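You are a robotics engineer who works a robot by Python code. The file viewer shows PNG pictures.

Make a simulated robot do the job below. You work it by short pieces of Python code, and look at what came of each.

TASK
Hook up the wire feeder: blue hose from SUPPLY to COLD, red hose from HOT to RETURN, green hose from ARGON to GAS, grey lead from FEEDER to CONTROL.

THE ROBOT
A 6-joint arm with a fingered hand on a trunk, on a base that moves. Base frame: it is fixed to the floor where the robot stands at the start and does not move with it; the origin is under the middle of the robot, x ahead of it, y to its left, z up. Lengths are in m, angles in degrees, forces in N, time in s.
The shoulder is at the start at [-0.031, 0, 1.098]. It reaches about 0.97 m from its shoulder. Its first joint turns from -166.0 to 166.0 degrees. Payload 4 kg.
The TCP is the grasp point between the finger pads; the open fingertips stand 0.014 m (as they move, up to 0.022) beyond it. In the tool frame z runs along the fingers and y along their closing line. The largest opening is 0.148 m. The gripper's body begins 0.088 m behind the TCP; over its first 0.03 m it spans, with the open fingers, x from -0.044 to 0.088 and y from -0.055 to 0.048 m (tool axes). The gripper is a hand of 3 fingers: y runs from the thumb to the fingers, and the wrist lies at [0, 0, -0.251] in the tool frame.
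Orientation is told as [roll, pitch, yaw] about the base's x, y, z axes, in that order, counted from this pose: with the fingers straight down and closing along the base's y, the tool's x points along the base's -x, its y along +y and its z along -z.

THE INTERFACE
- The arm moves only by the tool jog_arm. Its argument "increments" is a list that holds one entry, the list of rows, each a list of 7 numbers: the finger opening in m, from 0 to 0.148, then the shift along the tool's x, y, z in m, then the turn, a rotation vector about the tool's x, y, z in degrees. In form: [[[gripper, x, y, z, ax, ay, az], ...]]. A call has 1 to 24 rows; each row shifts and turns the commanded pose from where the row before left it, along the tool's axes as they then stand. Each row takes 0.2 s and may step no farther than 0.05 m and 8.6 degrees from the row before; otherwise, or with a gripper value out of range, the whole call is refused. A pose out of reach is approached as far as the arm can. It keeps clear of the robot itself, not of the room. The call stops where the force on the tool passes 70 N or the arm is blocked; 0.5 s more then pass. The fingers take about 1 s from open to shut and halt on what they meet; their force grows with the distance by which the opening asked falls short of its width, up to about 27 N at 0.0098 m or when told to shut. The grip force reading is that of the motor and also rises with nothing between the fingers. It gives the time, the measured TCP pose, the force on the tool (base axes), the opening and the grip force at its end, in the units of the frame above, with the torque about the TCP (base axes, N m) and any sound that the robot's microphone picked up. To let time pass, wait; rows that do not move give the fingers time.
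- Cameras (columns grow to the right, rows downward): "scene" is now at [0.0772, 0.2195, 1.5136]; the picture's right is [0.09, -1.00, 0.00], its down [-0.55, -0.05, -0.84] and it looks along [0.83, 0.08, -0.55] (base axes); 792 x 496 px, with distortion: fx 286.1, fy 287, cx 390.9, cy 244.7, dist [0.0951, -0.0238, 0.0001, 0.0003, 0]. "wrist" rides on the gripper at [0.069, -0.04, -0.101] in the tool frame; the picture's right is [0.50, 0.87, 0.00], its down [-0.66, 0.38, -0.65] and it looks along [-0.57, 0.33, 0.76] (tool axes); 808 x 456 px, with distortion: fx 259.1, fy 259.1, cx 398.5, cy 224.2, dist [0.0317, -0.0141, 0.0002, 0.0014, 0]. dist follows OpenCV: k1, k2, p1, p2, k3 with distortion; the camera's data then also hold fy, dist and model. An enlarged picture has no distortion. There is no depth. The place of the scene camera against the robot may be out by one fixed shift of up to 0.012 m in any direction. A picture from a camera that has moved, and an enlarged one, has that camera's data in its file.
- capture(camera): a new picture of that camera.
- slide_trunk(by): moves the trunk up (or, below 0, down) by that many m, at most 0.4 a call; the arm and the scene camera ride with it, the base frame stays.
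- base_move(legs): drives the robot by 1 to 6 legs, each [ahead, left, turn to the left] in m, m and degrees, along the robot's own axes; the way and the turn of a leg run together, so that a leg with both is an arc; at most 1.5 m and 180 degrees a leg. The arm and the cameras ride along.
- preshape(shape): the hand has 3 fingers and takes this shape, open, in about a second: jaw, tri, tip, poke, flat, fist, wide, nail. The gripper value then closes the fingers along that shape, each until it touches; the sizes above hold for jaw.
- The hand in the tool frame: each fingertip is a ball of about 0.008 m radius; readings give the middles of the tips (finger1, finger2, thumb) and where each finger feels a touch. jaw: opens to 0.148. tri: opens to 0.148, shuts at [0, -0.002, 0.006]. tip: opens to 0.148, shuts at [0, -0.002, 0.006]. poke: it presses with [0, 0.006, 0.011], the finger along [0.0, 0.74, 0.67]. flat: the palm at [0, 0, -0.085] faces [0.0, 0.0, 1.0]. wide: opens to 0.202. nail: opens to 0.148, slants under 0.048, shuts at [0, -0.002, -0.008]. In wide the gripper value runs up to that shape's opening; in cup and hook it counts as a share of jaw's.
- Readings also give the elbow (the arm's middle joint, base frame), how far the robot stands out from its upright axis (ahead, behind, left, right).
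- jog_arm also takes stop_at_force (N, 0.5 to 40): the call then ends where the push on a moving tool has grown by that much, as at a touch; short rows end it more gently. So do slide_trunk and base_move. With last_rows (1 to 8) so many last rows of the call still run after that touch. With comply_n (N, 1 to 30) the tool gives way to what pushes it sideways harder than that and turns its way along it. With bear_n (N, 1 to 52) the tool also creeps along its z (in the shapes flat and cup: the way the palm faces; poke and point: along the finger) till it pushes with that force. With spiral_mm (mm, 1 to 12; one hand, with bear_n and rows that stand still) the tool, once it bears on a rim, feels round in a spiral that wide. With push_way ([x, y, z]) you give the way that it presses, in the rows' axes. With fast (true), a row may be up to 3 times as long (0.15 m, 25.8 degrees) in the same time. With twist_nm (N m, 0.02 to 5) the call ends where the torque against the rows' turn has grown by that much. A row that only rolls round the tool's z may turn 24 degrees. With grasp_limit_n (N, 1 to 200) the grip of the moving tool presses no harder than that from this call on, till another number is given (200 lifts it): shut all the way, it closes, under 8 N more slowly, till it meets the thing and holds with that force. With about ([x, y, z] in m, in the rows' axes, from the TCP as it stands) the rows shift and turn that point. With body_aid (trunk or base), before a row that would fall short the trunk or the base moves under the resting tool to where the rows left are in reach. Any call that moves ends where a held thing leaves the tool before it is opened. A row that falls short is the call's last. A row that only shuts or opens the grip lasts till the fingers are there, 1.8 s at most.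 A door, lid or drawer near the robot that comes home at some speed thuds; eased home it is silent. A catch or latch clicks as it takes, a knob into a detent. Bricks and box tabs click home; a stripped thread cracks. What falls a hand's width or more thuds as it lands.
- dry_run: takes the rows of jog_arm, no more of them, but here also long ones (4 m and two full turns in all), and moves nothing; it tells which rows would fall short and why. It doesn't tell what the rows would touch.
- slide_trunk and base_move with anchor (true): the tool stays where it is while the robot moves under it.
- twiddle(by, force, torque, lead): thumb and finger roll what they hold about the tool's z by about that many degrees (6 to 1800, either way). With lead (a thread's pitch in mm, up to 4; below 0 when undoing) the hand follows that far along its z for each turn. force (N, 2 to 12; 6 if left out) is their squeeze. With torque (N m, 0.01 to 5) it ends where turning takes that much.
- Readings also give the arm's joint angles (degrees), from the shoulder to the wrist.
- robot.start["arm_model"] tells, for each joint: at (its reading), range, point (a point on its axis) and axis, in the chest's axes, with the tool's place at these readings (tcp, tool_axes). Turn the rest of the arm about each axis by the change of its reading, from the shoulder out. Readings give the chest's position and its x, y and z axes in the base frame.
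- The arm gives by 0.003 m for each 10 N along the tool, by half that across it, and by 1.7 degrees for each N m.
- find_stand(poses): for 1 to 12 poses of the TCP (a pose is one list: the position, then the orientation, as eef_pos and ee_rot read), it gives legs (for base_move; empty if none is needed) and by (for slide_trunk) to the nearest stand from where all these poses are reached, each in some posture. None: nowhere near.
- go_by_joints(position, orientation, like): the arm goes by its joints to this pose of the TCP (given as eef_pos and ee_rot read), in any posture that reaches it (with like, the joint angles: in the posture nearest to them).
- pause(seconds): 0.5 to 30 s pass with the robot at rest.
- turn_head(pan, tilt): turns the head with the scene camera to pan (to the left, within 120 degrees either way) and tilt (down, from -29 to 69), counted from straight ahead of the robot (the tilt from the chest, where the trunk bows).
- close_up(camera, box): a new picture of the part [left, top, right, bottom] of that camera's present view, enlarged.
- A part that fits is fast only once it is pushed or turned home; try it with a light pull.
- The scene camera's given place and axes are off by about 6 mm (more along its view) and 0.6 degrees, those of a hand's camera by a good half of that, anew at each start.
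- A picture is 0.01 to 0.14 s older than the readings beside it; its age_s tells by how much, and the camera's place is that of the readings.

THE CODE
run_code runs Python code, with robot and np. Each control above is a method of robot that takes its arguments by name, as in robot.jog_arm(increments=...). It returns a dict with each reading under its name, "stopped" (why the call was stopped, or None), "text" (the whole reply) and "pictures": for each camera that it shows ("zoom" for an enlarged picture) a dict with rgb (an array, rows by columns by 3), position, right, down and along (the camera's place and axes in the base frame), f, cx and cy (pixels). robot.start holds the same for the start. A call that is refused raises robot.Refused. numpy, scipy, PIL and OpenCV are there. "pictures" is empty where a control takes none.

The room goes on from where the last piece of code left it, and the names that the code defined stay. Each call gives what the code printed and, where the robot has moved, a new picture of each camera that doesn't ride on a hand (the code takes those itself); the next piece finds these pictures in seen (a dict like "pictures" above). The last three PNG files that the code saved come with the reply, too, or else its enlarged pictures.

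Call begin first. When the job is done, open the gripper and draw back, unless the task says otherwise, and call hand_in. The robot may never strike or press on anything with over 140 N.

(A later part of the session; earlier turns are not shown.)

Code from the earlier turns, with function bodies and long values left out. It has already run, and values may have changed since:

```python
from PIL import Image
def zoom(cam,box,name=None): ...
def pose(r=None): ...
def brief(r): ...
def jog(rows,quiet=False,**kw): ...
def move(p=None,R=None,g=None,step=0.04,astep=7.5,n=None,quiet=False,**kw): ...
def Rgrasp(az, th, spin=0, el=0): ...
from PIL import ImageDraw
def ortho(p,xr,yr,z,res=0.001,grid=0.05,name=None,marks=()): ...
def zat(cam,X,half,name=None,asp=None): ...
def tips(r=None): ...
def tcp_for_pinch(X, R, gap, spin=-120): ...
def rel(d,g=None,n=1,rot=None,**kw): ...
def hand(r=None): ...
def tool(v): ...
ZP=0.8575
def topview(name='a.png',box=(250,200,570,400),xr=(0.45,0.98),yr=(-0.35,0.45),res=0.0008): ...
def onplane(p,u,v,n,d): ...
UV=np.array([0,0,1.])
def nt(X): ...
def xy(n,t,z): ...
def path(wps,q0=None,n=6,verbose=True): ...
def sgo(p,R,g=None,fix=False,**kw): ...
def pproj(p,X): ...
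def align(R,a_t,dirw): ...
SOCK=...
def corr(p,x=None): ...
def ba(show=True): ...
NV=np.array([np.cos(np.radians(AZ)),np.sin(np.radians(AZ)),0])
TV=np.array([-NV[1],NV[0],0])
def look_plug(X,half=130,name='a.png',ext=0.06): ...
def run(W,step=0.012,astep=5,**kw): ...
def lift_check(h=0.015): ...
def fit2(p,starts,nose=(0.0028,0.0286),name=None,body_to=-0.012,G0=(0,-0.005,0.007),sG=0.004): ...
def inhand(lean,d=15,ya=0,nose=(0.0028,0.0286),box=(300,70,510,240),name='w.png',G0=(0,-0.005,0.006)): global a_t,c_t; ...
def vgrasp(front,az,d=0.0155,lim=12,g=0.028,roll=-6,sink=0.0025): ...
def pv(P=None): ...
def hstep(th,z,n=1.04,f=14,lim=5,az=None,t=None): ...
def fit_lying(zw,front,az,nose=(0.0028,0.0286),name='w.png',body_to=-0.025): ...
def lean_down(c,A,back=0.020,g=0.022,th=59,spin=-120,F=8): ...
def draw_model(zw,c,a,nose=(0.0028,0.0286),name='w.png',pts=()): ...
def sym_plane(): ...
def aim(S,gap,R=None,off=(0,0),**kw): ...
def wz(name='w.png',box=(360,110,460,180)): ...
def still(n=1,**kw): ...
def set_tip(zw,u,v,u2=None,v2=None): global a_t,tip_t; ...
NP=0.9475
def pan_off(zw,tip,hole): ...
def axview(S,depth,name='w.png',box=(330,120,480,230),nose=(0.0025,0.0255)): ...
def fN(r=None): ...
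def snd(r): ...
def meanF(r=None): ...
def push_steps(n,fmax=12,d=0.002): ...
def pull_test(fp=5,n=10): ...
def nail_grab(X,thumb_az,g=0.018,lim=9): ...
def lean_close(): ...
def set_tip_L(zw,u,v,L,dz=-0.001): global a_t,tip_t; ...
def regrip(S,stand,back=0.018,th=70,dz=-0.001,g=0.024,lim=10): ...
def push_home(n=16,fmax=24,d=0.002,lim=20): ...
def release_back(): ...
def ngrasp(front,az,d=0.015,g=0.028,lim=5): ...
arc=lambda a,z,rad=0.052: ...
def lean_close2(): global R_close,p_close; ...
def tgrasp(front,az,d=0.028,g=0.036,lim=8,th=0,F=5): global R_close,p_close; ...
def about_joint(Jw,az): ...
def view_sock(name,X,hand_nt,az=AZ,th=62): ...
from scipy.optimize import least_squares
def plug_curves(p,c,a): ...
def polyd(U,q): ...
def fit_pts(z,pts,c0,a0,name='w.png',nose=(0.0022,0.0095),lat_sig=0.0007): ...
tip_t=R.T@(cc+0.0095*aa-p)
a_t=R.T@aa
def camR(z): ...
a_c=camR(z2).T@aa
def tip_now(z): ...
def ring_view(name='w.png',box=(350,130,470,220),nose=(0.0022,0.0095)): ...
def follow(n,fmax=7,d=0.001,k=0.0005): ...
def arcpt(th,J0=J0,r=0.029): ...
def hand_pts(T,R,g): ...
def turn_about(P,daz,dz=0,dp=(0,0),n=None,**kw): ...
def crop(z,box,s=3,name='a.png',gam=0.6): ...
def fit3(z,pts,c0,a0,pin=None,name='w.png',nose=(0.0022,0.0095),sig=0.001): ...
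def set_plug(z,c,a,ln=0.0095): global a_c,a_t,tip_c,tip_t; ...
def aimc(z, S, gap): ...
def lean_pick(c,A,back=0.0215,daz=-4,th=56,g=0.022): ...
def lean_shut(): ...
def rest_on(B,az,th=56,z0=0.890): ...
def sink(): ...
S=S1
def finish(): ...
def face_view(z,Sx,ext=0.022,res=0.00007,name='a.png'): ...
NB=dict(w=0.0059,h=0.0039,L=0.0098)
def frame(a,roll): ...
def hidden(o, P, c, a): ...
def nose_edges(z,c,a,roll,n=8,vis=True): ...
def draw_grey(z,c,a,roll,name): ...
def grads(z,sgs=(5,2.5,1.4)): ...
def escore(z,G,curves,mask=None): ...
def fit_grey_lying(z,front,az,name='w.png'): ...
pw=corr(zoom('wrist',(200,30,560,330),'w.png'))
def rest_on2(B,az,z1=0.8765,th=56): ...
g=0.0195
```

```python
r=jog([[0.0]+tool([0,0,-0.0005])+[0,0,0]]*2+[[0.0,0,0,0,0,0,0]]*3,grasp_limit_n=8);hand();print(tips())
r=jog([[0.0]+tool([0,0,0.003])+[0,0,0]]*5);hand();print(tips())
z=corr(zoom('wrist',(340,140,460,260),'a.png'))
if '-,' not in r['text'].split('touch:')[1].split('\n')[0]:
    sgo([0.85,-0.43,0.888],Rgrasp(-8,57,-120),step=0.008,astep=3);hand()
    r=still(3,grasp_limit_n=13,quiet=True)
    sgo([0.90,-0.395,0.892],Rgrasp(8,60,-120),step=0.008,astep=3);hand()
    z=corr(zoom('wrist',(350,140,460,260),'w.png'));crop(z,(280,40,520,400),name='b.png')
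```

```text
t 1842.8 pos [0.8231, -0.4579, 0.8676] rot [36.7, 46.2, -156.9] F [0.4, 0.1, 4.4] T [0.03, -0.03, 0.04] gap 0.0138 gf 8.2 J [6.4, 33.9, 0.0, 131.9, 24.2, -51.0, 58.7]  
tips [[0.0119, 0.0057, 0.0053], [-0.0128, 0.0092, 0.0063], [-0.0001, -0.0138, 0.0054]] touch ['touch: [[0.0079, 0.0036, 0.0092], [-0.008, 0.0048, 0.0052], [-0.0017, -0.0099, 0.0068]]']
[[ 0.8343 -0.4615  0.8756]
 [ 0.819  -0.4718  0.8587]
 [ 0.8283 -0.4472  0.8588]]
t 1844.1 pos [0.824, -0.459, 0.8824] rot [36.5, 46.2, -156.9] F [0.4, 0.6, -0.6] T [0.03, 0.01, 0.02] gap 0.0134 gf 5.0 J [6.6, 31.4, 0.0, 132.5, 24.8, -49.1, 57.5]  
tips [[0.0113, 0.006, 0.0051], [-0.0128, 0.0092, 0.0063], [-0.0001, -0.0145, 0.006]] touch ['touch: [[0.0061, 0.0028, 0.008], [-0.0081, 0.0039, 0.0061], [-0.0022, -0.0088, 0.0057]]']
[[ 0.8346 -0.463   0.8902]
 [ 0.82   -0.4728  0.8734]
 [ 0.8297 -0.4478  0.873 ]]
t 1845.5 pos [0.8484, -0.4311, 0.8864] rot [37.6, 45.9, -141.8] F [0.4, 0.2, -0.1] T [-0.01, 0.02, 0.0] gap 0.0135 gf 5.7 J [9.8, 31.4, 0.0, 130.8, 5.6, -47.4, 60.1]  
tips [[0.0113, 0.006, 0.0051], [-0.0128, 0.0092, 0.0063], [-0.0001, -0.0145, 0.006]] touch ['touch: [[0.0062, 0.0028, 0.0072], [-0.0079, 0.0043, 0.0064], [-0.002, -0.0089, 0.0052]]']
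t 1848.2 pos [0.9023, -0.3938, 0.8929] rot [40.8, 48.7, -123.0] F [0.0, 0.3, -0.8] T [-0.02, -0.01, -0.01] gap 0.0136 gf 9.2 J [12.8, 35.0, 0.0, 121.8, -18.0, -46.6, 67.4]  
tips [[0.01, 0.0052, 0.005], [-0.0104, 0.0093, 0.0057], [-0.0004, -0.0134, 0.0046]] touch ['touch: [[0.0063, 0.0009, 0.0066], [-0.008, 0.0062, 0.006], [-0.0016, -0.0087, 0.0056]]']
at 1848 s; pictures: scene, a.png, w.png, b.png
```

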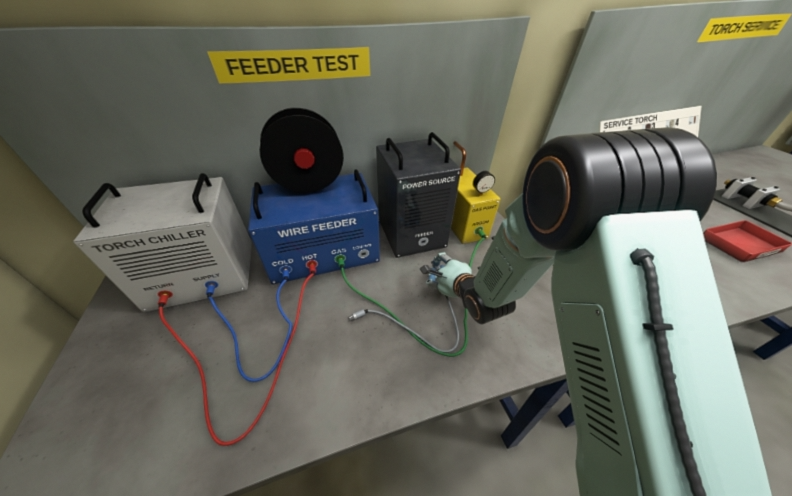

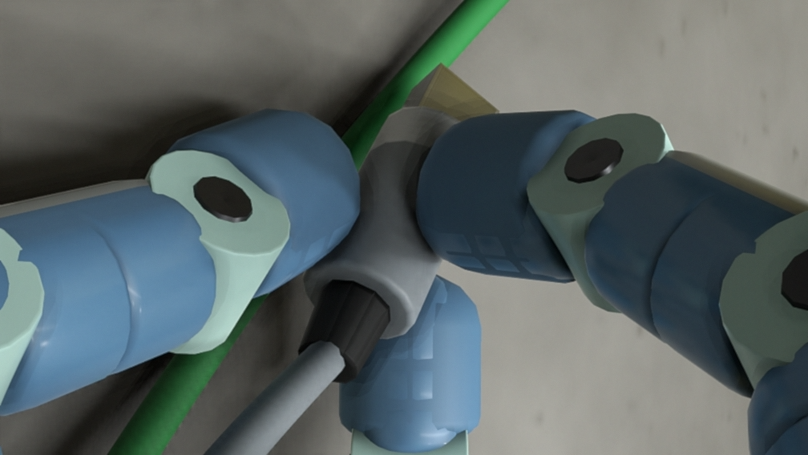

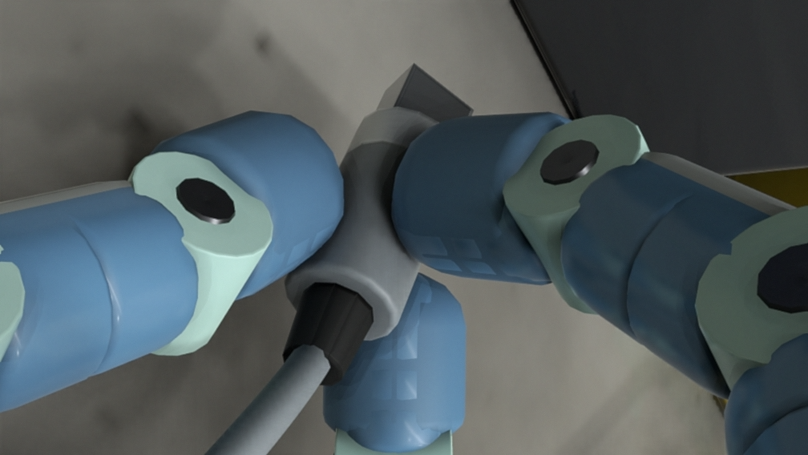

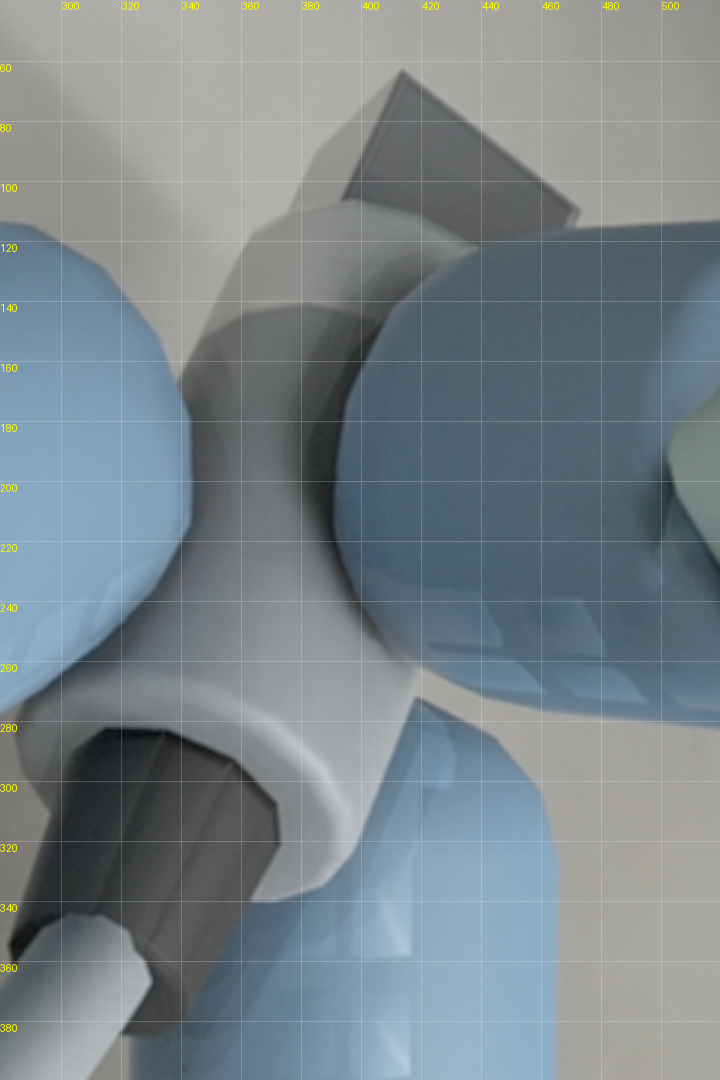

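```python
def fit3g(z,pts,corners,c0,a0,ro0=0,name='a.png',sig=0.0012,edges=()):
    T=tips();a0=np.array(a0)/np.linalg.norm(a0);e1=np.cross(a0,UV);e1/=np.linalg.norm(e1);e2=np.cross(e1,a0)
    def un(x):
        a=a0+x[3]*0.03*e1+x[4]*0.03*e2;return c0+x[:3]*1e-3,a/np.linalg.norm(a),ro0+x[5]*3,NB['w']+x[6]*0.0002,NB['h']+x[7]*0.0002,NB['L']+x[8]*0.0003
    def res(x):
        c,a,ro,w,h,L=un(x);C={k:pproj(z,v) for k,v in plug_curves(z,c,a).items()};f1,f2=frame(a,ro)
        r=[polyd(C[k],np.array(q,float))/2 for k,Q in pts.items() for q in Q]
        d=np.array([np.linalg.norm(np.cross(t-c,a)) for t in T]);r+=list((d-0.014)/sig)
        for (i,j),q in corners.items(): r+=list((pproj(z,np.array([c+a*L+i*w*f1+j*h*f2]))[0]-q)/1.5)
        for (i,j),q in edges: r.append(polyd(pproj(z,c+np.linspace(-0.003,L,60)[:,None]*a+i*w*f1+j*h*f2),np.array(q,float))/2)
        return np.array(r+list(x[6:9]))
    o=least_squares(res,np.zeros(9));c,a,ro,w,h,L=un(o.x)
    cov=np.linalg.inv(o.jac.T@o.jac)
    draw_grey(z,c,a,ro,name)
    print('rms px %.1f'%(2*np.sqrt(np.mean(o.fun**2))),'axis',nt(a),'roll %.1f +- %.1f'%(ro,3*cov[5,5]**.5),'whL',np.round([w,h,L],4),'dist',np.round([np.linalg.norm(np.cross(t-c,a)) for t in T],4),'along',np.round([(t-c)@a for t in T],4))
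    return c,a,ro
pts=dict(front=[(364,117),(377,109),(396,106),(418,111),(437,121)],ring=[(347,153),(361,144),(382,141),(404,146)],
 body=[(340,165),(346,152),(417,268),(408,294),(399,318)],rear=[(285,284),(287,299),(295,310),(365,340),(372,340),(388,335),(397,324)])
cen=tips().mean(0);a0=np.array([np.cos(np.radians(8)),np.sin(np.radians(8)),-0.1]);a0/=np.linalg.norm(a0)
c1,a1,ro=fit3g(z,pts,{(1,1):(413.5,62.5),(-1,1):(473.5,109.5),(1,-1):(385,90)},cen+a0*0.018,a0,edges=[((1,1),(394,105)),((1,-1),(376,108))])
```

```text
rms px 1.0 axis [ 0.9914  0.042  -0.1237] roll -22.7 +- 1.3 whL [0.0058 0.0039 0.0108] dist [0.015  0.0136 0.0112] along [-0.0152 -0.0212 -0.0222]
at 1848 s; pictures: a.png
```

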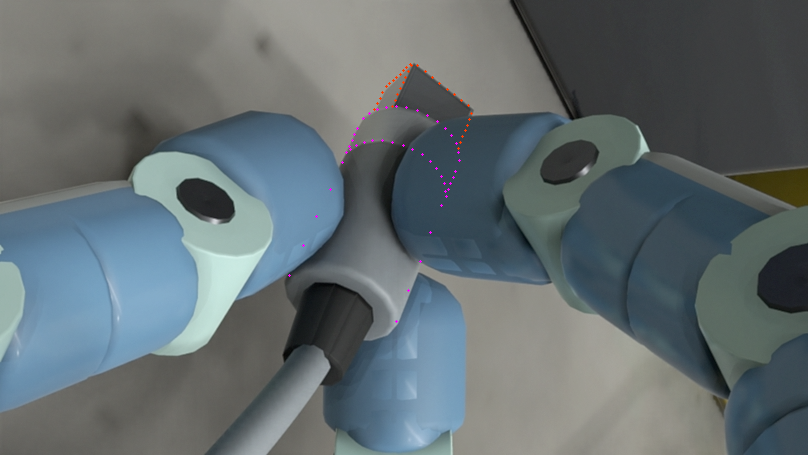

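```python
def set_grey(z,c,a,ro):
    global e1_t,e1_c
    set_plug(z,c,a,NB['L']);f1,f2=frame(a,ro);e1_t=pose()[1].T@f1;e1_c=camR(z).T@f1
def Rlevel(extra=0):
    Mt=np.stack([a_t,e1_t,np.cross(a_t,e1_t)],1);f1,f2=frame(NV,extra);Mw=np.stack([NV,f1,f2],1);return Mw@Mt.T
def grey_view(name='w.png',box=(360,130,460,230)):
    z=corr(zoom('wrist',box));a=camR(z)@a_c;tp=tip_now(z);f1=camR(z)@e1_c;s_,u_=frame(a,0);ro=np.degrees(np.arctan2(f1@u_,f1@s_))
    draw_grey(z,tp-a*NB['L'],a,ro,name);im=Image.open(name);dr=ImageDraw.Draw(im)
    for i in(1,-1):
        for j in(1,-1):
            u=pproj(z,np.array([S+i*0.0065*TV+j*0.0045*UV]))[0];dr.ellipse([u[0]-2,u[1]-2,u[0]+2,u[1]+2],fill=(255,255,0))
    im.save(name);print('tip-S',nt(tp)-nt(S),'axis',nt(a),'roll %.1f'%ro);return z
set_grey(z,c1,a1,ro);S=SOCK['FEEDER'].copy()
R=Rlevel();T=S-NV*0.02-R@tip_t;path([(T,R)])
print({k:np.round(nt(v),3).tolist() for k,v in hand_pts(T+NV*0.031,R,0.014).items()})
aim(S,0.035,R);aim(S,0.012,R);hand()
z=grey_view()
```

```text
[ 0.956 -0.386  0.906] [ 15.  41. 112. -29. -52.  97.] err 0.000 min|J6| 47 clear 0.052 
{'f1': [0.935, -0.522, 0.916], 'f1k': [0.906, -0.54, 0.962], 'f2': [0.926, -0.525, 0.892], 'f2k': [0.875, -0.552, 0.882], 'th': [0.927, -0.501, 0.902], 'thk': [0.879, -0.472, 0.916], 'cam': [0.849, -0.48, 1.004], 'wrist': [0.692, -0.546, 0.999]}
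t 1850.9 pos [0.9407, -0.3878, 0.9072] rot [12.7, 67.8, -151.4] F [0.1, -0.2, 0.2] T [-0.01, -0.02, 0.01] gap 0.0136 gf 9.3 J [15.5, 39.8, 0.0, 114.9, -28.4, -54.3, 95.6]  
t 1852.4 pos [0.9646, -0.3848, 0.9046] rot [11.8, 67.4, -152.1] F [0.6, 0.2, 0.3] T [0.0, 0.01, -0.01] gap 0.013 gf 8.5 J [14.6, 41.4, 0.0, 110.1, -28.8, -50.9, 97.5]  
tips [[0.01, 0.0052, 0.005], [-0.0104, 0.0093, 0.0057], [-0.0004, -0.0134, 0.0046]] touch ['touch: [[0.0059, 0.0022, 0.0066], [-0.0083, 0.0054, 0.0061], [-0.0021, -0.0095, 0.0055]]']
tip-S [-0.0123 -0.0008 -0.0007] axis [ 0.9999 -0.0028 -0.001 ] roll 0.1
at 1852 s; pictures: scene, w.png
```

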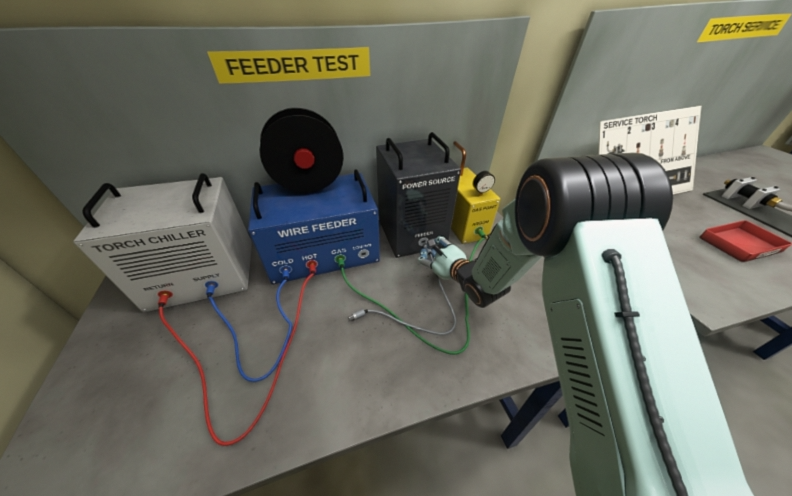

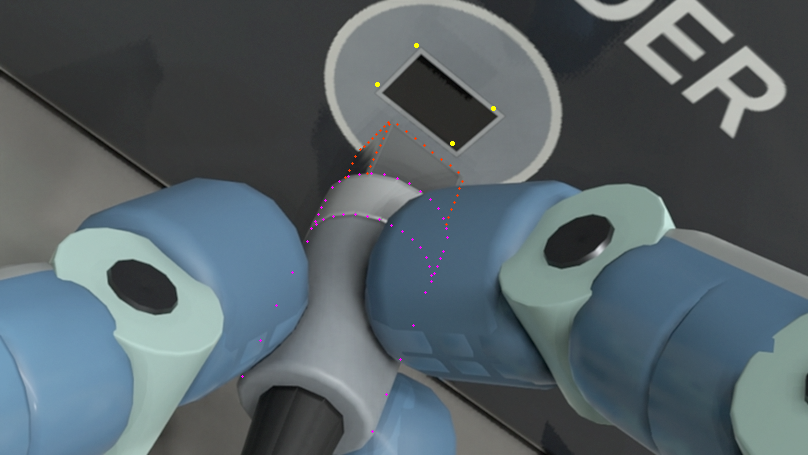

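```python
def hole_from(z,cs):
    P=np.array([onplane(z,u,v,NV,NP) for u,v in cs]);print(np.round([nt(p)-nt(P.mean(0)) for p in P],4).tolist());return P.mean(0)
S=hole_from(z,[(420,54),(498,117),(457,150),(381,92)]);d=nt(tip_now(z))-nt(S);print(d)
r=jog([[0.0]+tool((-TV*d[1]-UV*d[2]+NV*(-d[0]-0.003))/3)+[0,0,0]]*3+[[0.0,0,0,0,0,0,0]]*2,quiet=True)
z=grey_view(box=(370,140,450,200))
```

```text
[[0.0, 0.0065, 0.0044], [0.0, -0.0067, 0.0044], [0.0, -0.0065, -0.0043], [-0.0, 0.0066, -0.0045]]
[-0.0123  0.0003 -0.0001]
tip-S [-0.0037 -0.0008  0.0009] axis [ 1.     -0.0017 -0.0023] roll 0.0
at 1853 s; pictures: scene, w.png
```

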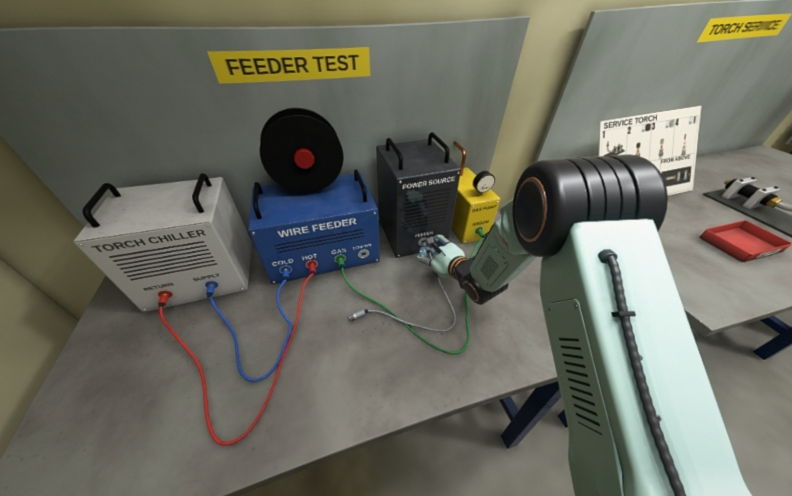

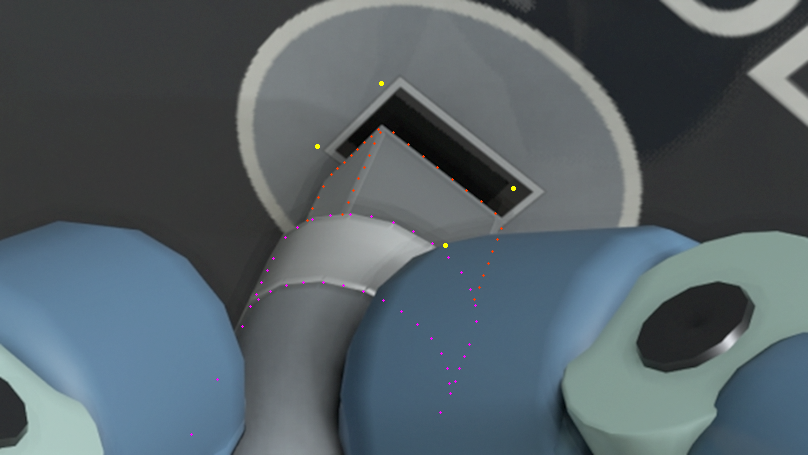

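```python
S=hole_from(z,[(531,191),(336,151)]);d=nt(tip_now(z))-nt(S);print(d)
p_touch=pose()[0]-NV*d[0]
r=jog([[0.0]+tool(-TV*d[1]-UV*d[2]+NV*0.002)+[0,0,0]]+[[0.0,0,0,0,0,0,0]]*2,quiet=True)
z=grey_view('a.png',box=(370,140,450,200))
r=jog([[0.0]+tool(NV*0.0015)+[0,0,0]]*4,stop_at_force=3);print('depth',nt(pose()[0]-p_touch));r=still(3,quiet=True);print(meanF())
z=grey_view('w.png',box=(370,140,450,200))
```

```text
[[0.0, -0.0064, 0.0045], [0.0, 0.0064, -0.0045]]
[-0.0037  0.0004  0.    ]
tip-S [-0.0015  0.0014 -0.0002] axis [ 0.9999 -0.0039 -0.0011] roll 0.1
t 1855.6 pos [0.979, -0.3813, 0.9045] rot [11.9, 67.5, -152.1] F [0.1, -0.8, 0.9] T [0.02, 0.0, 0.01] gap 0.0131 gf 13.3 J [14.1, 42.1, 0.0, 107.5, -28.9, -49.2, 98.3] STOP: stopped in row 4: the force on the tool changed by as much as was asked; the commanded pose now lies on the row's line, as far along as the tool got
depth [0.0042 0.0008 0.0005]
[-0.2 -0.4  0.8]
tip-S [ 0.0021  0.0022 -0.0002] axis [ 0.9999 -0.0025 -0.0006] roll 0.0
at 1856 s; pictures: scene, a.png, w.png
```

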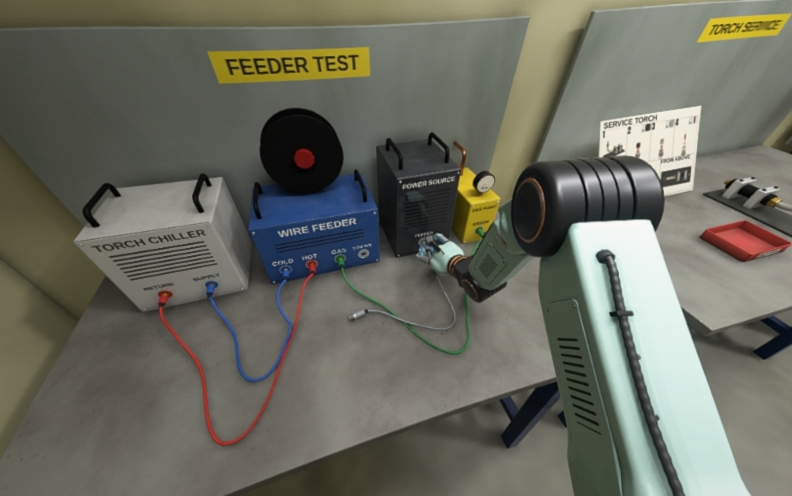

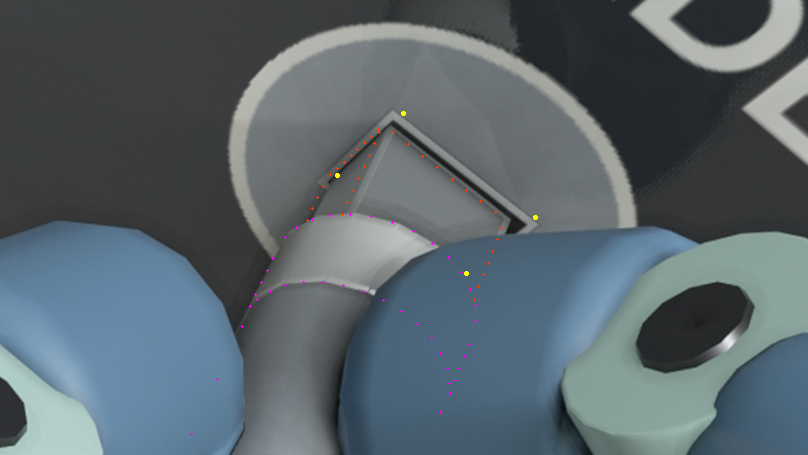

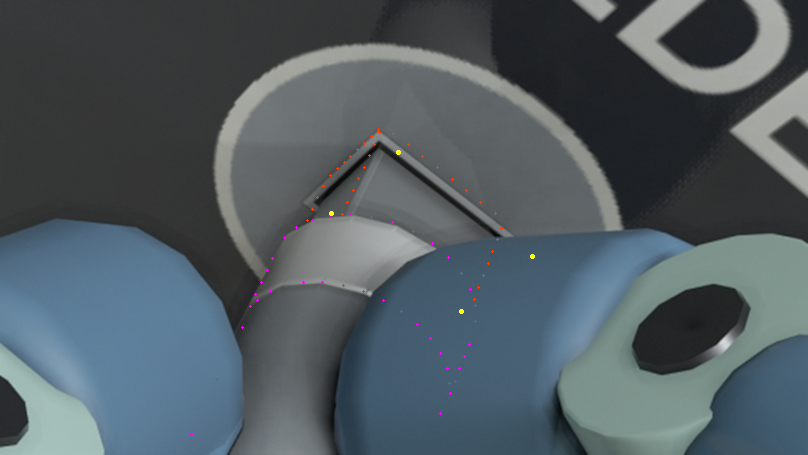

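```python
r=follow(4,fmax=8)
ok=push_home(n=14,fmax=22,d=0.0015,lim=18);print(ok);hand()
z=grey_view('w.png',box=(360,130,460,230))
```

```text
depth [0.0025 0.0001 0.0015] F [-1.9  0.6  0. ] T [0.   0.01 0.05] gap 0.0133  
depth [0.0029 0.0003 0.0013] F [-4.7 -0.7  1.4] T [-0.04 -0.07  0.01] gap 0.0137  
depth [ 0.0053 -0.001   0.0014] F [-2.8  0.3 -0.1] T [-0.01  0.02  0.01] gap 0.0137  
depth [ 0.0054 -0.0005  0.0012] F [-3.7 -0.2  0.9] T [ 0.   -0.04 -0.01] gap 0.0137  
depth [ 0.0067 -0.0007  0.0018] F [-5.2 -0.2  0.4] gap 0.0133  
depth [ 0.0062 -0.0009  0.0018] F [-7.3  0.2  1.6] gap 0.0133  
depth [ 0.008  -0.0011  0.0016] F [-9.5 -0.3  0.6] gap 0.0133  
depth [ 0.0075 -0.0007  0.0013] F [-12.   -0.3   1.6] gap 0.0138  
depth [ 0.0113 -0.001   0.002 ] F [-10.6   0.   -0.8] gap 0.0141  ['heard: snap']
depth [ 0.0127 -0.0012  0.0014] F [-10.2  -0.2  -0.1] gap 0.0141  
depth [ 0.0129 -0.0011  0.0014] F [-12.7  -0.4   0.5] gap 0.0142  
depth [ 0.0132 -0.0011  0.0015] F [-15.1  -0.1  -0.1] gap 0.0142  
True
tips [[0.0096, 0.0042, 0.0044], [-0.0105, 0.0078, 0.0051], [0.0, -0.0144, 0.005]] touch ['touch: [[0.0048, 0.002, 0.0067], [-0.0092, 0.0037, 0.0044], [-0.001, -0.0086, 0.0046]]']
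tip-S [ 0.0127 -0.0002  0.002 ] axis [ 1.     -0.0035 -0.0057] roll 0.2
at 1868 s; pictures: scene, w.png
```

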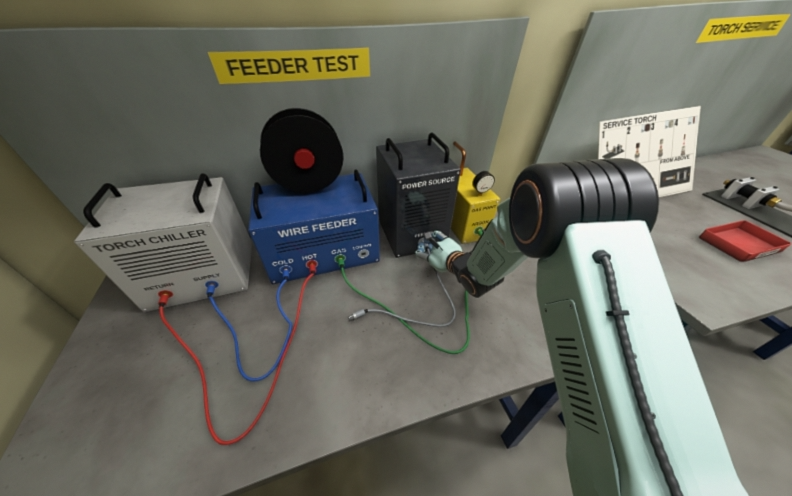

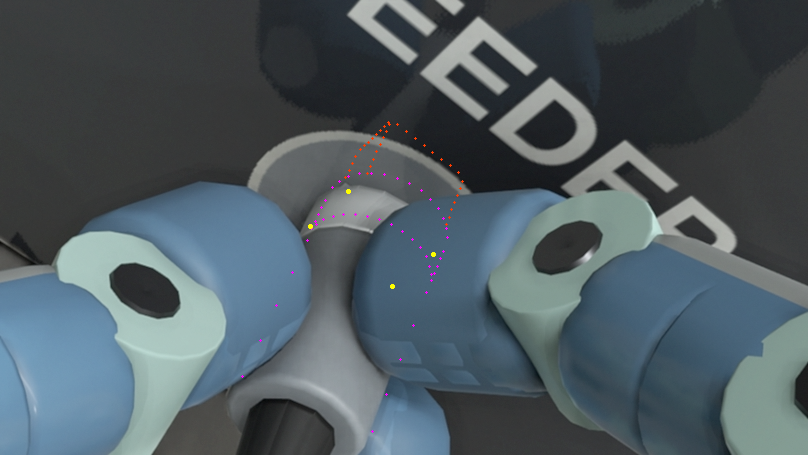

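```python
def finish(side=0.0):
    r=pull_test(3.0,n=12)
    r=push_steps(5,fmax=7,d=0.002)
    r=jog([[0.0]+tool(-NV*0.0015)+[0,0,0]]*2,quiet=True)
    r=jog([[0.028,0,0,0,0,0,0]]*4,quiet=True);snd(r)
    r=rel(-NV*0.012+UV*0.003,0.03,n=4,stop_at_force=6,quiet=True);snd(r)
    r=rel(-NV*0.025+UV*0.04+TV*side,0.036,n=6,stop_at_force=6);snd(r)
finish(-0.012)
z=corr(zat('wrist',S,110,'w.png'))
sgo(xy(0.85,-0.62,1.03),Rgrasp(15,55,-120),0.04)
pz=topview('b.png',box=(300,220,570,390),xr=(0.60,1.02),yr=(-0.6,0.0),res=0.0006)
```

```text
depth [ 0.013  -0.0013  0.0014] F [-12.6   1.   -0.2] gap 0.0141 None []
depth [ 0.0129 -0.0012  0.0011] F [-10.1   1.2  -0.1] gap 0.014 None []
depth [ 0.0118 -0.0008  0.0008] F [-5.9 -0.1  1.8] gap 0.0135 None []
depth [ 0.0117 -0.001   0.0011] F [-2.8  0.7 -1.8] gap 0.0135 None []
depth [ 0.0119 -0.0009  0.0024] F [-1.6  0.1 -0.7] gap 0.013 None []
depth [ 0.0116 -0.0004  0.0025] F [ 3.8 -0.9 -0.6] gap 0.0125 None []
depth [ 0.0117 -0.0005  0.0023] F [ 0.5 -0.3 -0.1] gap 0.0126 12.6 None []
depth [ 0.0121 -0.0007  0.0026] F [-4.1  0.4  0.3] gap 0.0125 18.2 None []
depth [ 0.0124 -0.001   0.0026] F [-6.6  1.7 -0.4] gap 0.0131 18.2 None []
depth [ 0.0127 -0.0011  0.0031] F [-9.7 -0.6 -0.3] gap 0.0139 17.7 None []
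  >> ['mean force: [-0.6, -0.19, -0.19]']
t 1887.8 pos [0.9559, -0.3994, 0.9485] rot [11.8, 67.2, -151.6] F [-0.2, 0.4, -0.8] T [0.02, -0.01, -0.01] gap 0.0367 gf 0.2 J [17.0, 34.9, 0.0, 112.8, -34.0, -48.3, 101.6]  
t 1889.1 pos [0.9283, -0.4913, 1.0283] rot [35.6, 44.9, -120.0] F [-0.3, 0.4, -0.5] T [0.02, 0.01, -0.01] gap 0.0417 gf 0.1 J [27.8, 22.1, 0.0, 107.9, -75.7, -32.2, 114.5]
at 1889 s; pictures: scene, w.png, b.png
```

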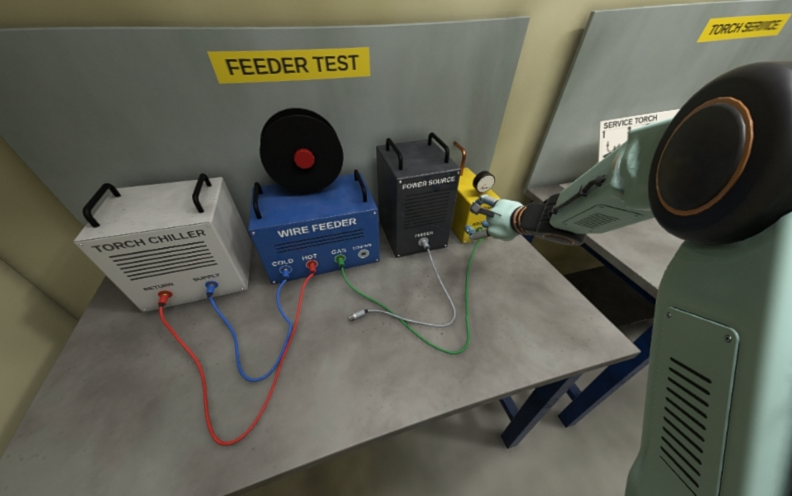

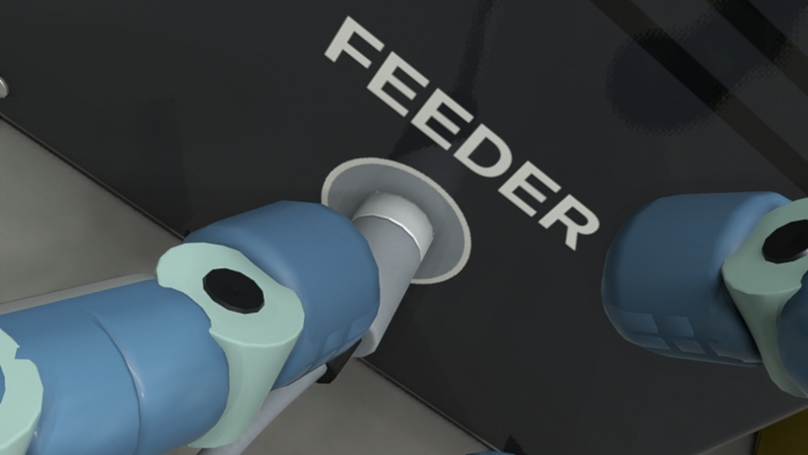

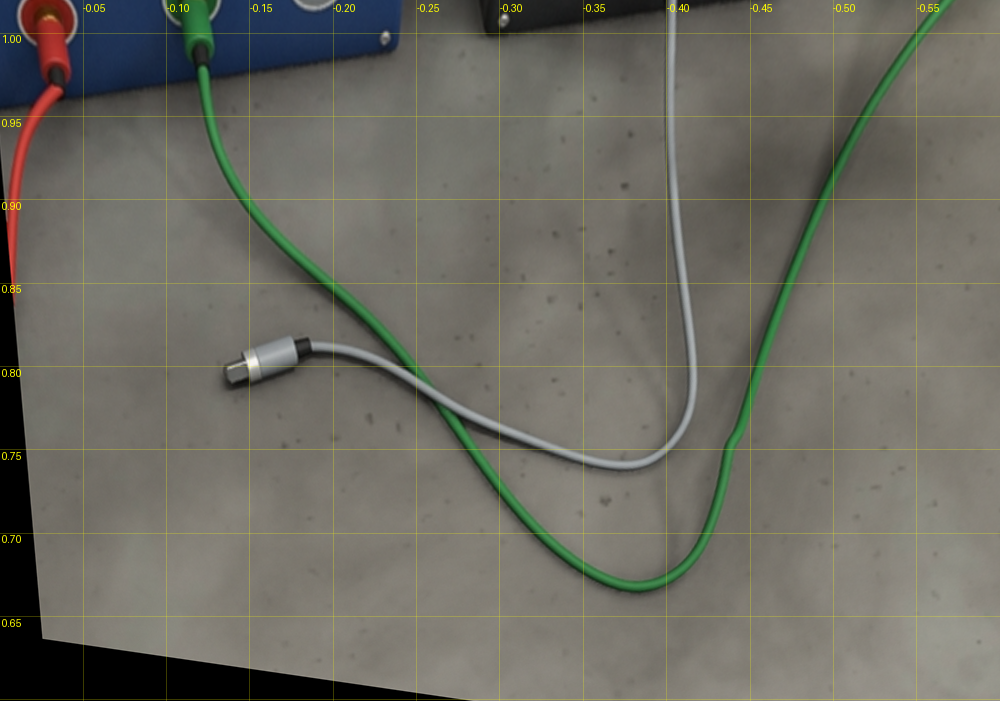

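```python
for az,th in((105,42),(100,56),(80,56),(60,56)):
    print(az,th);path([([0.82,-0.30,0.97],Rgrasp(50,55,-120)),([0.805,-0.17,0.93],Rgrasp(az,th,-120)),([0.805,-0.165,0.87],Rgrasp(az,th,-120))])
run([([0.82,-0.30,0.97],Rgrasp(50,55,-120)),([0.80,-0.19,0.92],Rgrasp(85,45,-120))],step=0.03,astep=6)
r=jog([[0.07,0,0,0,0,0,0]]*2,quiet=True)
zw=look_plug([0.805,-0.165],half=130,ext=0.07)
```

```text
105 42
[ 0.82 -0.3   0.97] [ 18.  22. 122. -82. -49.  95.] err 0.000 min|J6| 36 clear 0.139 
[ 0.805 -0.17   0.93 ] [   2.   37.   88. -133.  -65.  111.] err 0.000 min|J6| 50 clear 0.094 
[ 0.805 -0.165  0.87 ] [   2.   43.   88. -130.  -60.  107.] err 0.000 min|J6| 60 clear 0.057 
100 56
[ 0.82 -0.3   0.97] [ 18.  22. 122. -82. -49.  95.] err 0.000 min|J6| 36 clear 0.139 
[ 0.805 -0.17   0.93 ] [   6.   41.   90. -119.  -71.  102.] err 0.000 min|J6| 52 clear 0.097 
[ 0.805 -0.165  0.87 ] [   6.   48.   89. -117.  -68.   97.] err 0.000 min|J6| 68 clear 0.037 
80 56
[ 0.82 -0.3   0.97] [ 18.  22. 122. -82. -49.  95.] err 0.000 min|J6| 36 clear 0.139 
[ 0.805 -0.17   0.93 ] [   6.   34.  107. -100.  -57.   97.] err 0.000 min|J6| 50 clear 0.097 
[ 0.805 -0.165  0.87 ] [  6.  41. 105. -96. -56.  90.] err 0.000 min|J6| 56 clear 0.037 
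60 56
[ 0.82 -0.3   0.97] [ 18.  22. 122. -82. -49.  95.] err 0.000 min|J6| 36 clear 0.139 
[ 0.805 -0.17   0.93 ] [  3.  28. 121. -73. -46.  86.] err 0.000 min|J6| 46 clear 0.097 
[ 0.805 -0.165  0.87 ] [  2.  37. 119. -66. -49.  77.] err 0.000 min|J6| 47 clear 0.037 
t 1893.2 pos [0.7995, -0.1918, 0.9202] rot [26.6, 37.6, -55.7] F [-1.1, -0.1, -0.3] T [-0.04, -0.03, 0.01] gap 0.0417 gf 0.0 J [5.6, 31.8, 0.0, 104.0, -115.6, -52.3, 106.9]
at 1894 s; pictures: scene, w.png, a.png
```

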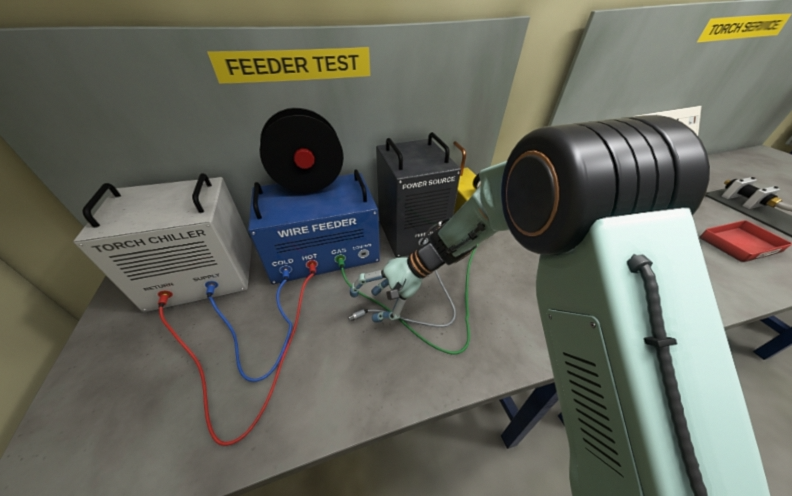

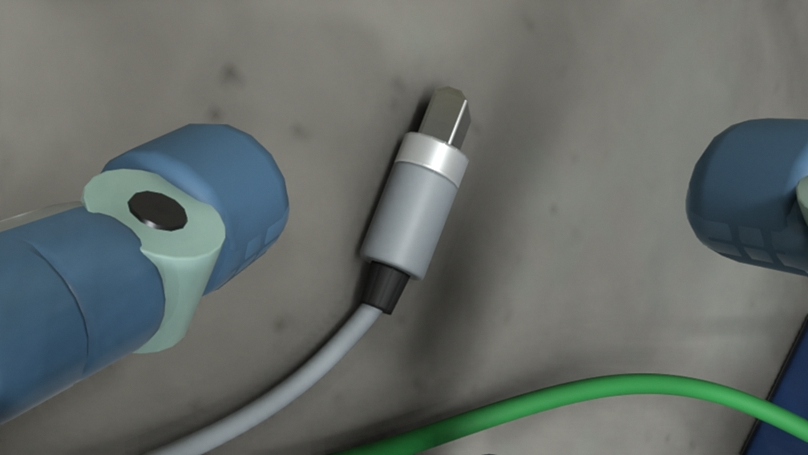

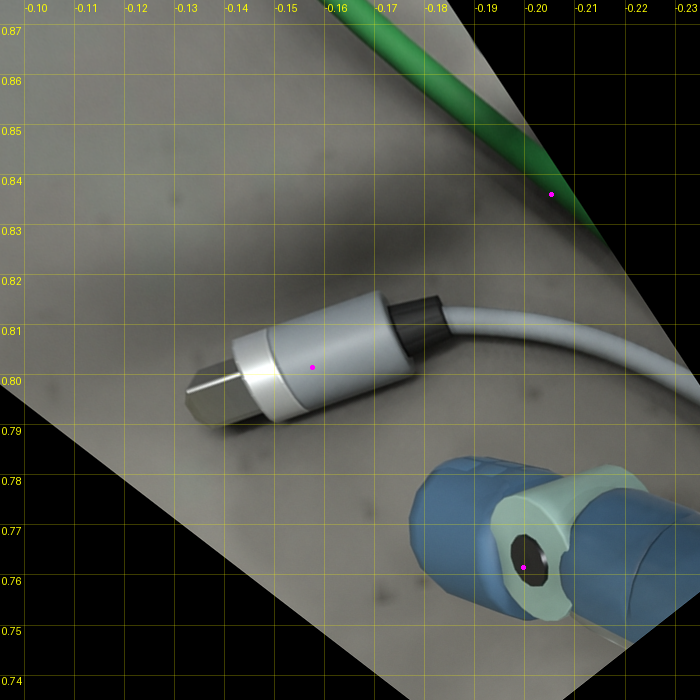

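```python
zw=corr(zat('wrist',[0.80,-0.152,ZP],60,'a.png'))
c,A,ro=fit_grey_lying(zw,[0.7985,-0.1465],111)
```

```text
front [ 0.7986 -0.1463  0.8576] az 108.9 fit -0.71 roll [(np.float64(0.5), 46), (np.float64(0.48), 48), (np.float64(0.45), 42), (np.float64(0.36), 44), (np.float64(0.36), 50), (np.float64(0.36), 40), (np.float64(0.32), -66), (np.float64(0.32), -22)]
at 1894 s; pictures: a.png, w.png
```

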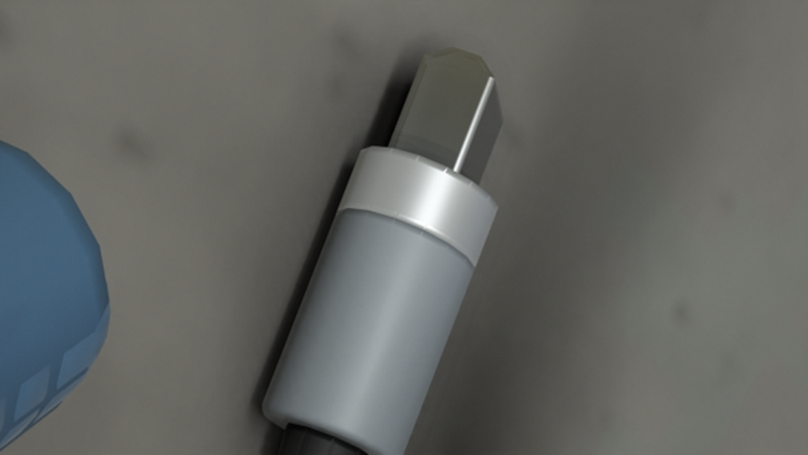

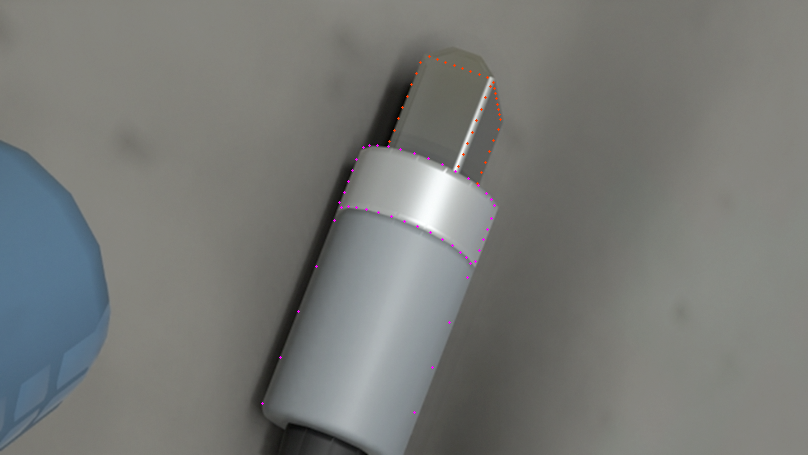

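```python
a=np.array([np.cos(np.radians(A)),np.sin(np.radians(A)),0]);l=np.array([-a[1],a[0],0])
R=Rgrasp(A-4,46,-120);g=0.030
T=tcp_for_pinch(np.array([c[0],c[1],0.8600])-0.019*a,R,g)
sgo(T+[0,0,0.022],R,g,fix=True)
r=move(T,R,g,step=0.003,stop_at_force=3);hand();print(tips())
r=rel(l*0.011,n=8,stop_at_force=3);hand();print(tips())
zw=corr(zoom('wrist',(330,130,470,250),'a.png'))
c2,A2,ro2=fit_grey_lying(zw,c+l*0.008,A)
```

```text
t 1895.3 pos [0.8029, -0.1611, 0.8947] rot [27.2, 38.6, -35.4] F [0.4, 0.1, 0.4] T [-0.05, -0.01, 0.02] gap 0.0348 gf 8.5 J [2.3, 42.3, 0.0, 87.6, -128.1, -64.4, 106.1]  
t 1897.2 pos [0.8064, -0.1596, 0.8727] rot [27.1, 38.7, -35.6] F [0.4, 0.5, -0.1] T [0.0, -0.02, -0.01] gap 0.0296 gf 0.1 J [2.2, 44.9, 0.0, 86.6, -127.3, -63.4, 104.8]  
tips [[0.0196, 0.0113, 0.0066], [-0.0198, 0.0127, 0.0058], [-0.0008, -0.0221, 0.0059]] touch []
[[ 0.8012 -0.1398  0.8844]
 [ 0.8274 -0.1575  0.8608]
 [ 0.7892 -0.1682  0.8602]]
t 1899.1 pos [0.7947, -0.1633, 0.8723] rot [27.1, 38.7, -35.6] F [-0.3, 0.8, -0.2] T [0.0, 0.01, 0.02] gap 0.0296 gf 0.1 J [2.5, 43.7, 0.0, 89.3, -126.9, -62.6, 103.3]  
tips [[0.0196, 0.0113, 0.0066], [-0.0198, 0.0127, 0.0058], [-0.0008, -0.0221, 0.0059]] touch []
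[[ 0.7895 -0.1435  0.884 ]
 [ 0.8157 -0.1612  0.8604]
 [ 0.7775 -0.1719  0.8598]]
front [ 0.7934 -0.1486  0.8577] az 108.5 fit -0.86 roll [(np.float64(0.39), 12), (np.float64(0.37), 14), (np.float64(0.35), 10), (np.float64(0.35), 6), (np.float64(0.34), 8), (np.float64(0.34), 4), (np.float64(0.33), 16), (np.float64(0.31), 2)]
at 1899 s; pictures: scene, a.png, w.png
```

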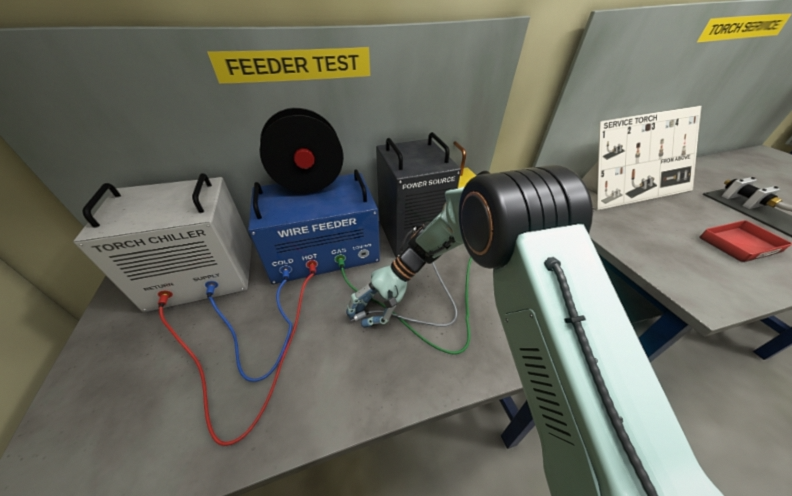

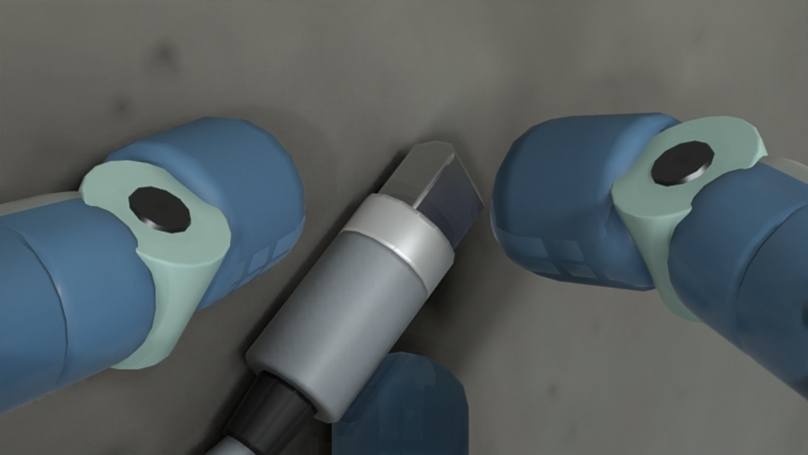

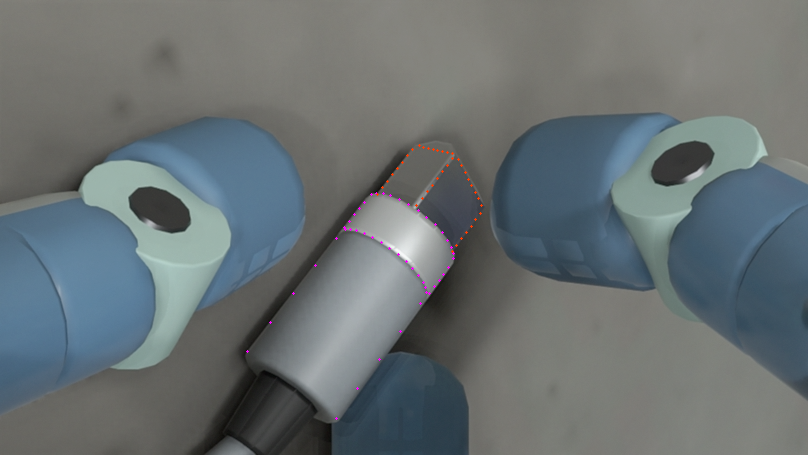

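```python
r=rel(l*0.001,n=1,quiet=True)
c,A=c2+l*0.001,A2;a=np.array([np.cos(np.radians(A)),np.sin(np.radians(A)),0])
g=0.024;R=Rgrasp(A-5,56,-120)
T=tcp_for_pinch(np.array([c[0],c[1],0.8585])-0.0215*a,R,g)
sgo(T+[0,0,0.004],R,0.027,step=0.003,astep=2,fix=True);hand()
g=0.022;T=tcp_for_pinch(np.array([c[0],c[1],0.8585])-0.0215*a,R,g)
r=move(T+[0,0,-0.006],R,g,step=0.003,stop_at_force=4,quiet=True);brief(r)
for k in range(6):
    r=jog([[g]+tool([0,0,-0.001])+[0,0,0]]+[[g,0,0,0,0,0,0]]*2,quiet=True)
    if r['ft_force'][2]>8: break
hand();print(tips())
zw=corr(zoom('wrist',(330,130,470,250),'a.png'))
c2,A2,ro2=fit_grey_lying(zw,c,A);print(c2-(tips()[1]+tips()[2])/2)
```

```text
t 1901.8 pos [0.7973, -0.1686, 0.8735] rot [36.5, 45.9, -31.0] F [0.4, -0.4, -0.2] T [-0.03, 0.03, -0.01] gap 0.0273 gf 0.0 J [5.9, 47.6, 0.0, 88.0, -119.4, -69.9, 97.0]  
tips [[0.0184, 0.0098, 0.0051], [-0.0181, 0.0111, 0.0055], [-0.0003, -0.0224, 0.006]] touch []
t 1903.1 pos [0.7985, -0.1705, 0.8685] rot [36.5, 45.9, -31.0] F [0.0, -0.3, -0.2] T [0.02, 0.02, 0.01] gap 0.0215 gf 6.0 J [6.0, 48.2, 0.0, 87.8, -119.4, -69.8, 96.6] STOP: stopped in row 4: the force on the tool changed by as much as was asked; the commanded pose now lies on the row's line, as far along as the tool got
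tips [[0.0141, 0.0081, 0.0054], [-0.0149, 0.011, 0.0052], [-0.0005, -0.0147, 0.0049]] touch ['touch: [-, [-0.0148, 0.0056, 0.007], [-0.0039, -0.0154, 0.0132]]']
[[ 0.7942 -0.1556  0.8793]
 [ 0.8138 -0.1647  0.8597]
 [ 0.7853 -0.172   0.8596]]
front [ 0.7897 -0.1461  0.8575] az 110.1 fit -0.61 roll [(np.float64(0.37), -6), (np.float64(0.36), -8), (np.float64(0.36), -4), (np.float64(0.34), -10), (np.float64(0.34), -40), (np.float64(0.34), 2), (np.float64(0.33), -42), (np.float64(0.33), -44)]
[-0.0099  0.0222 -0.0022]
at 1906 s; pictures: scene, a.png, w.png
```

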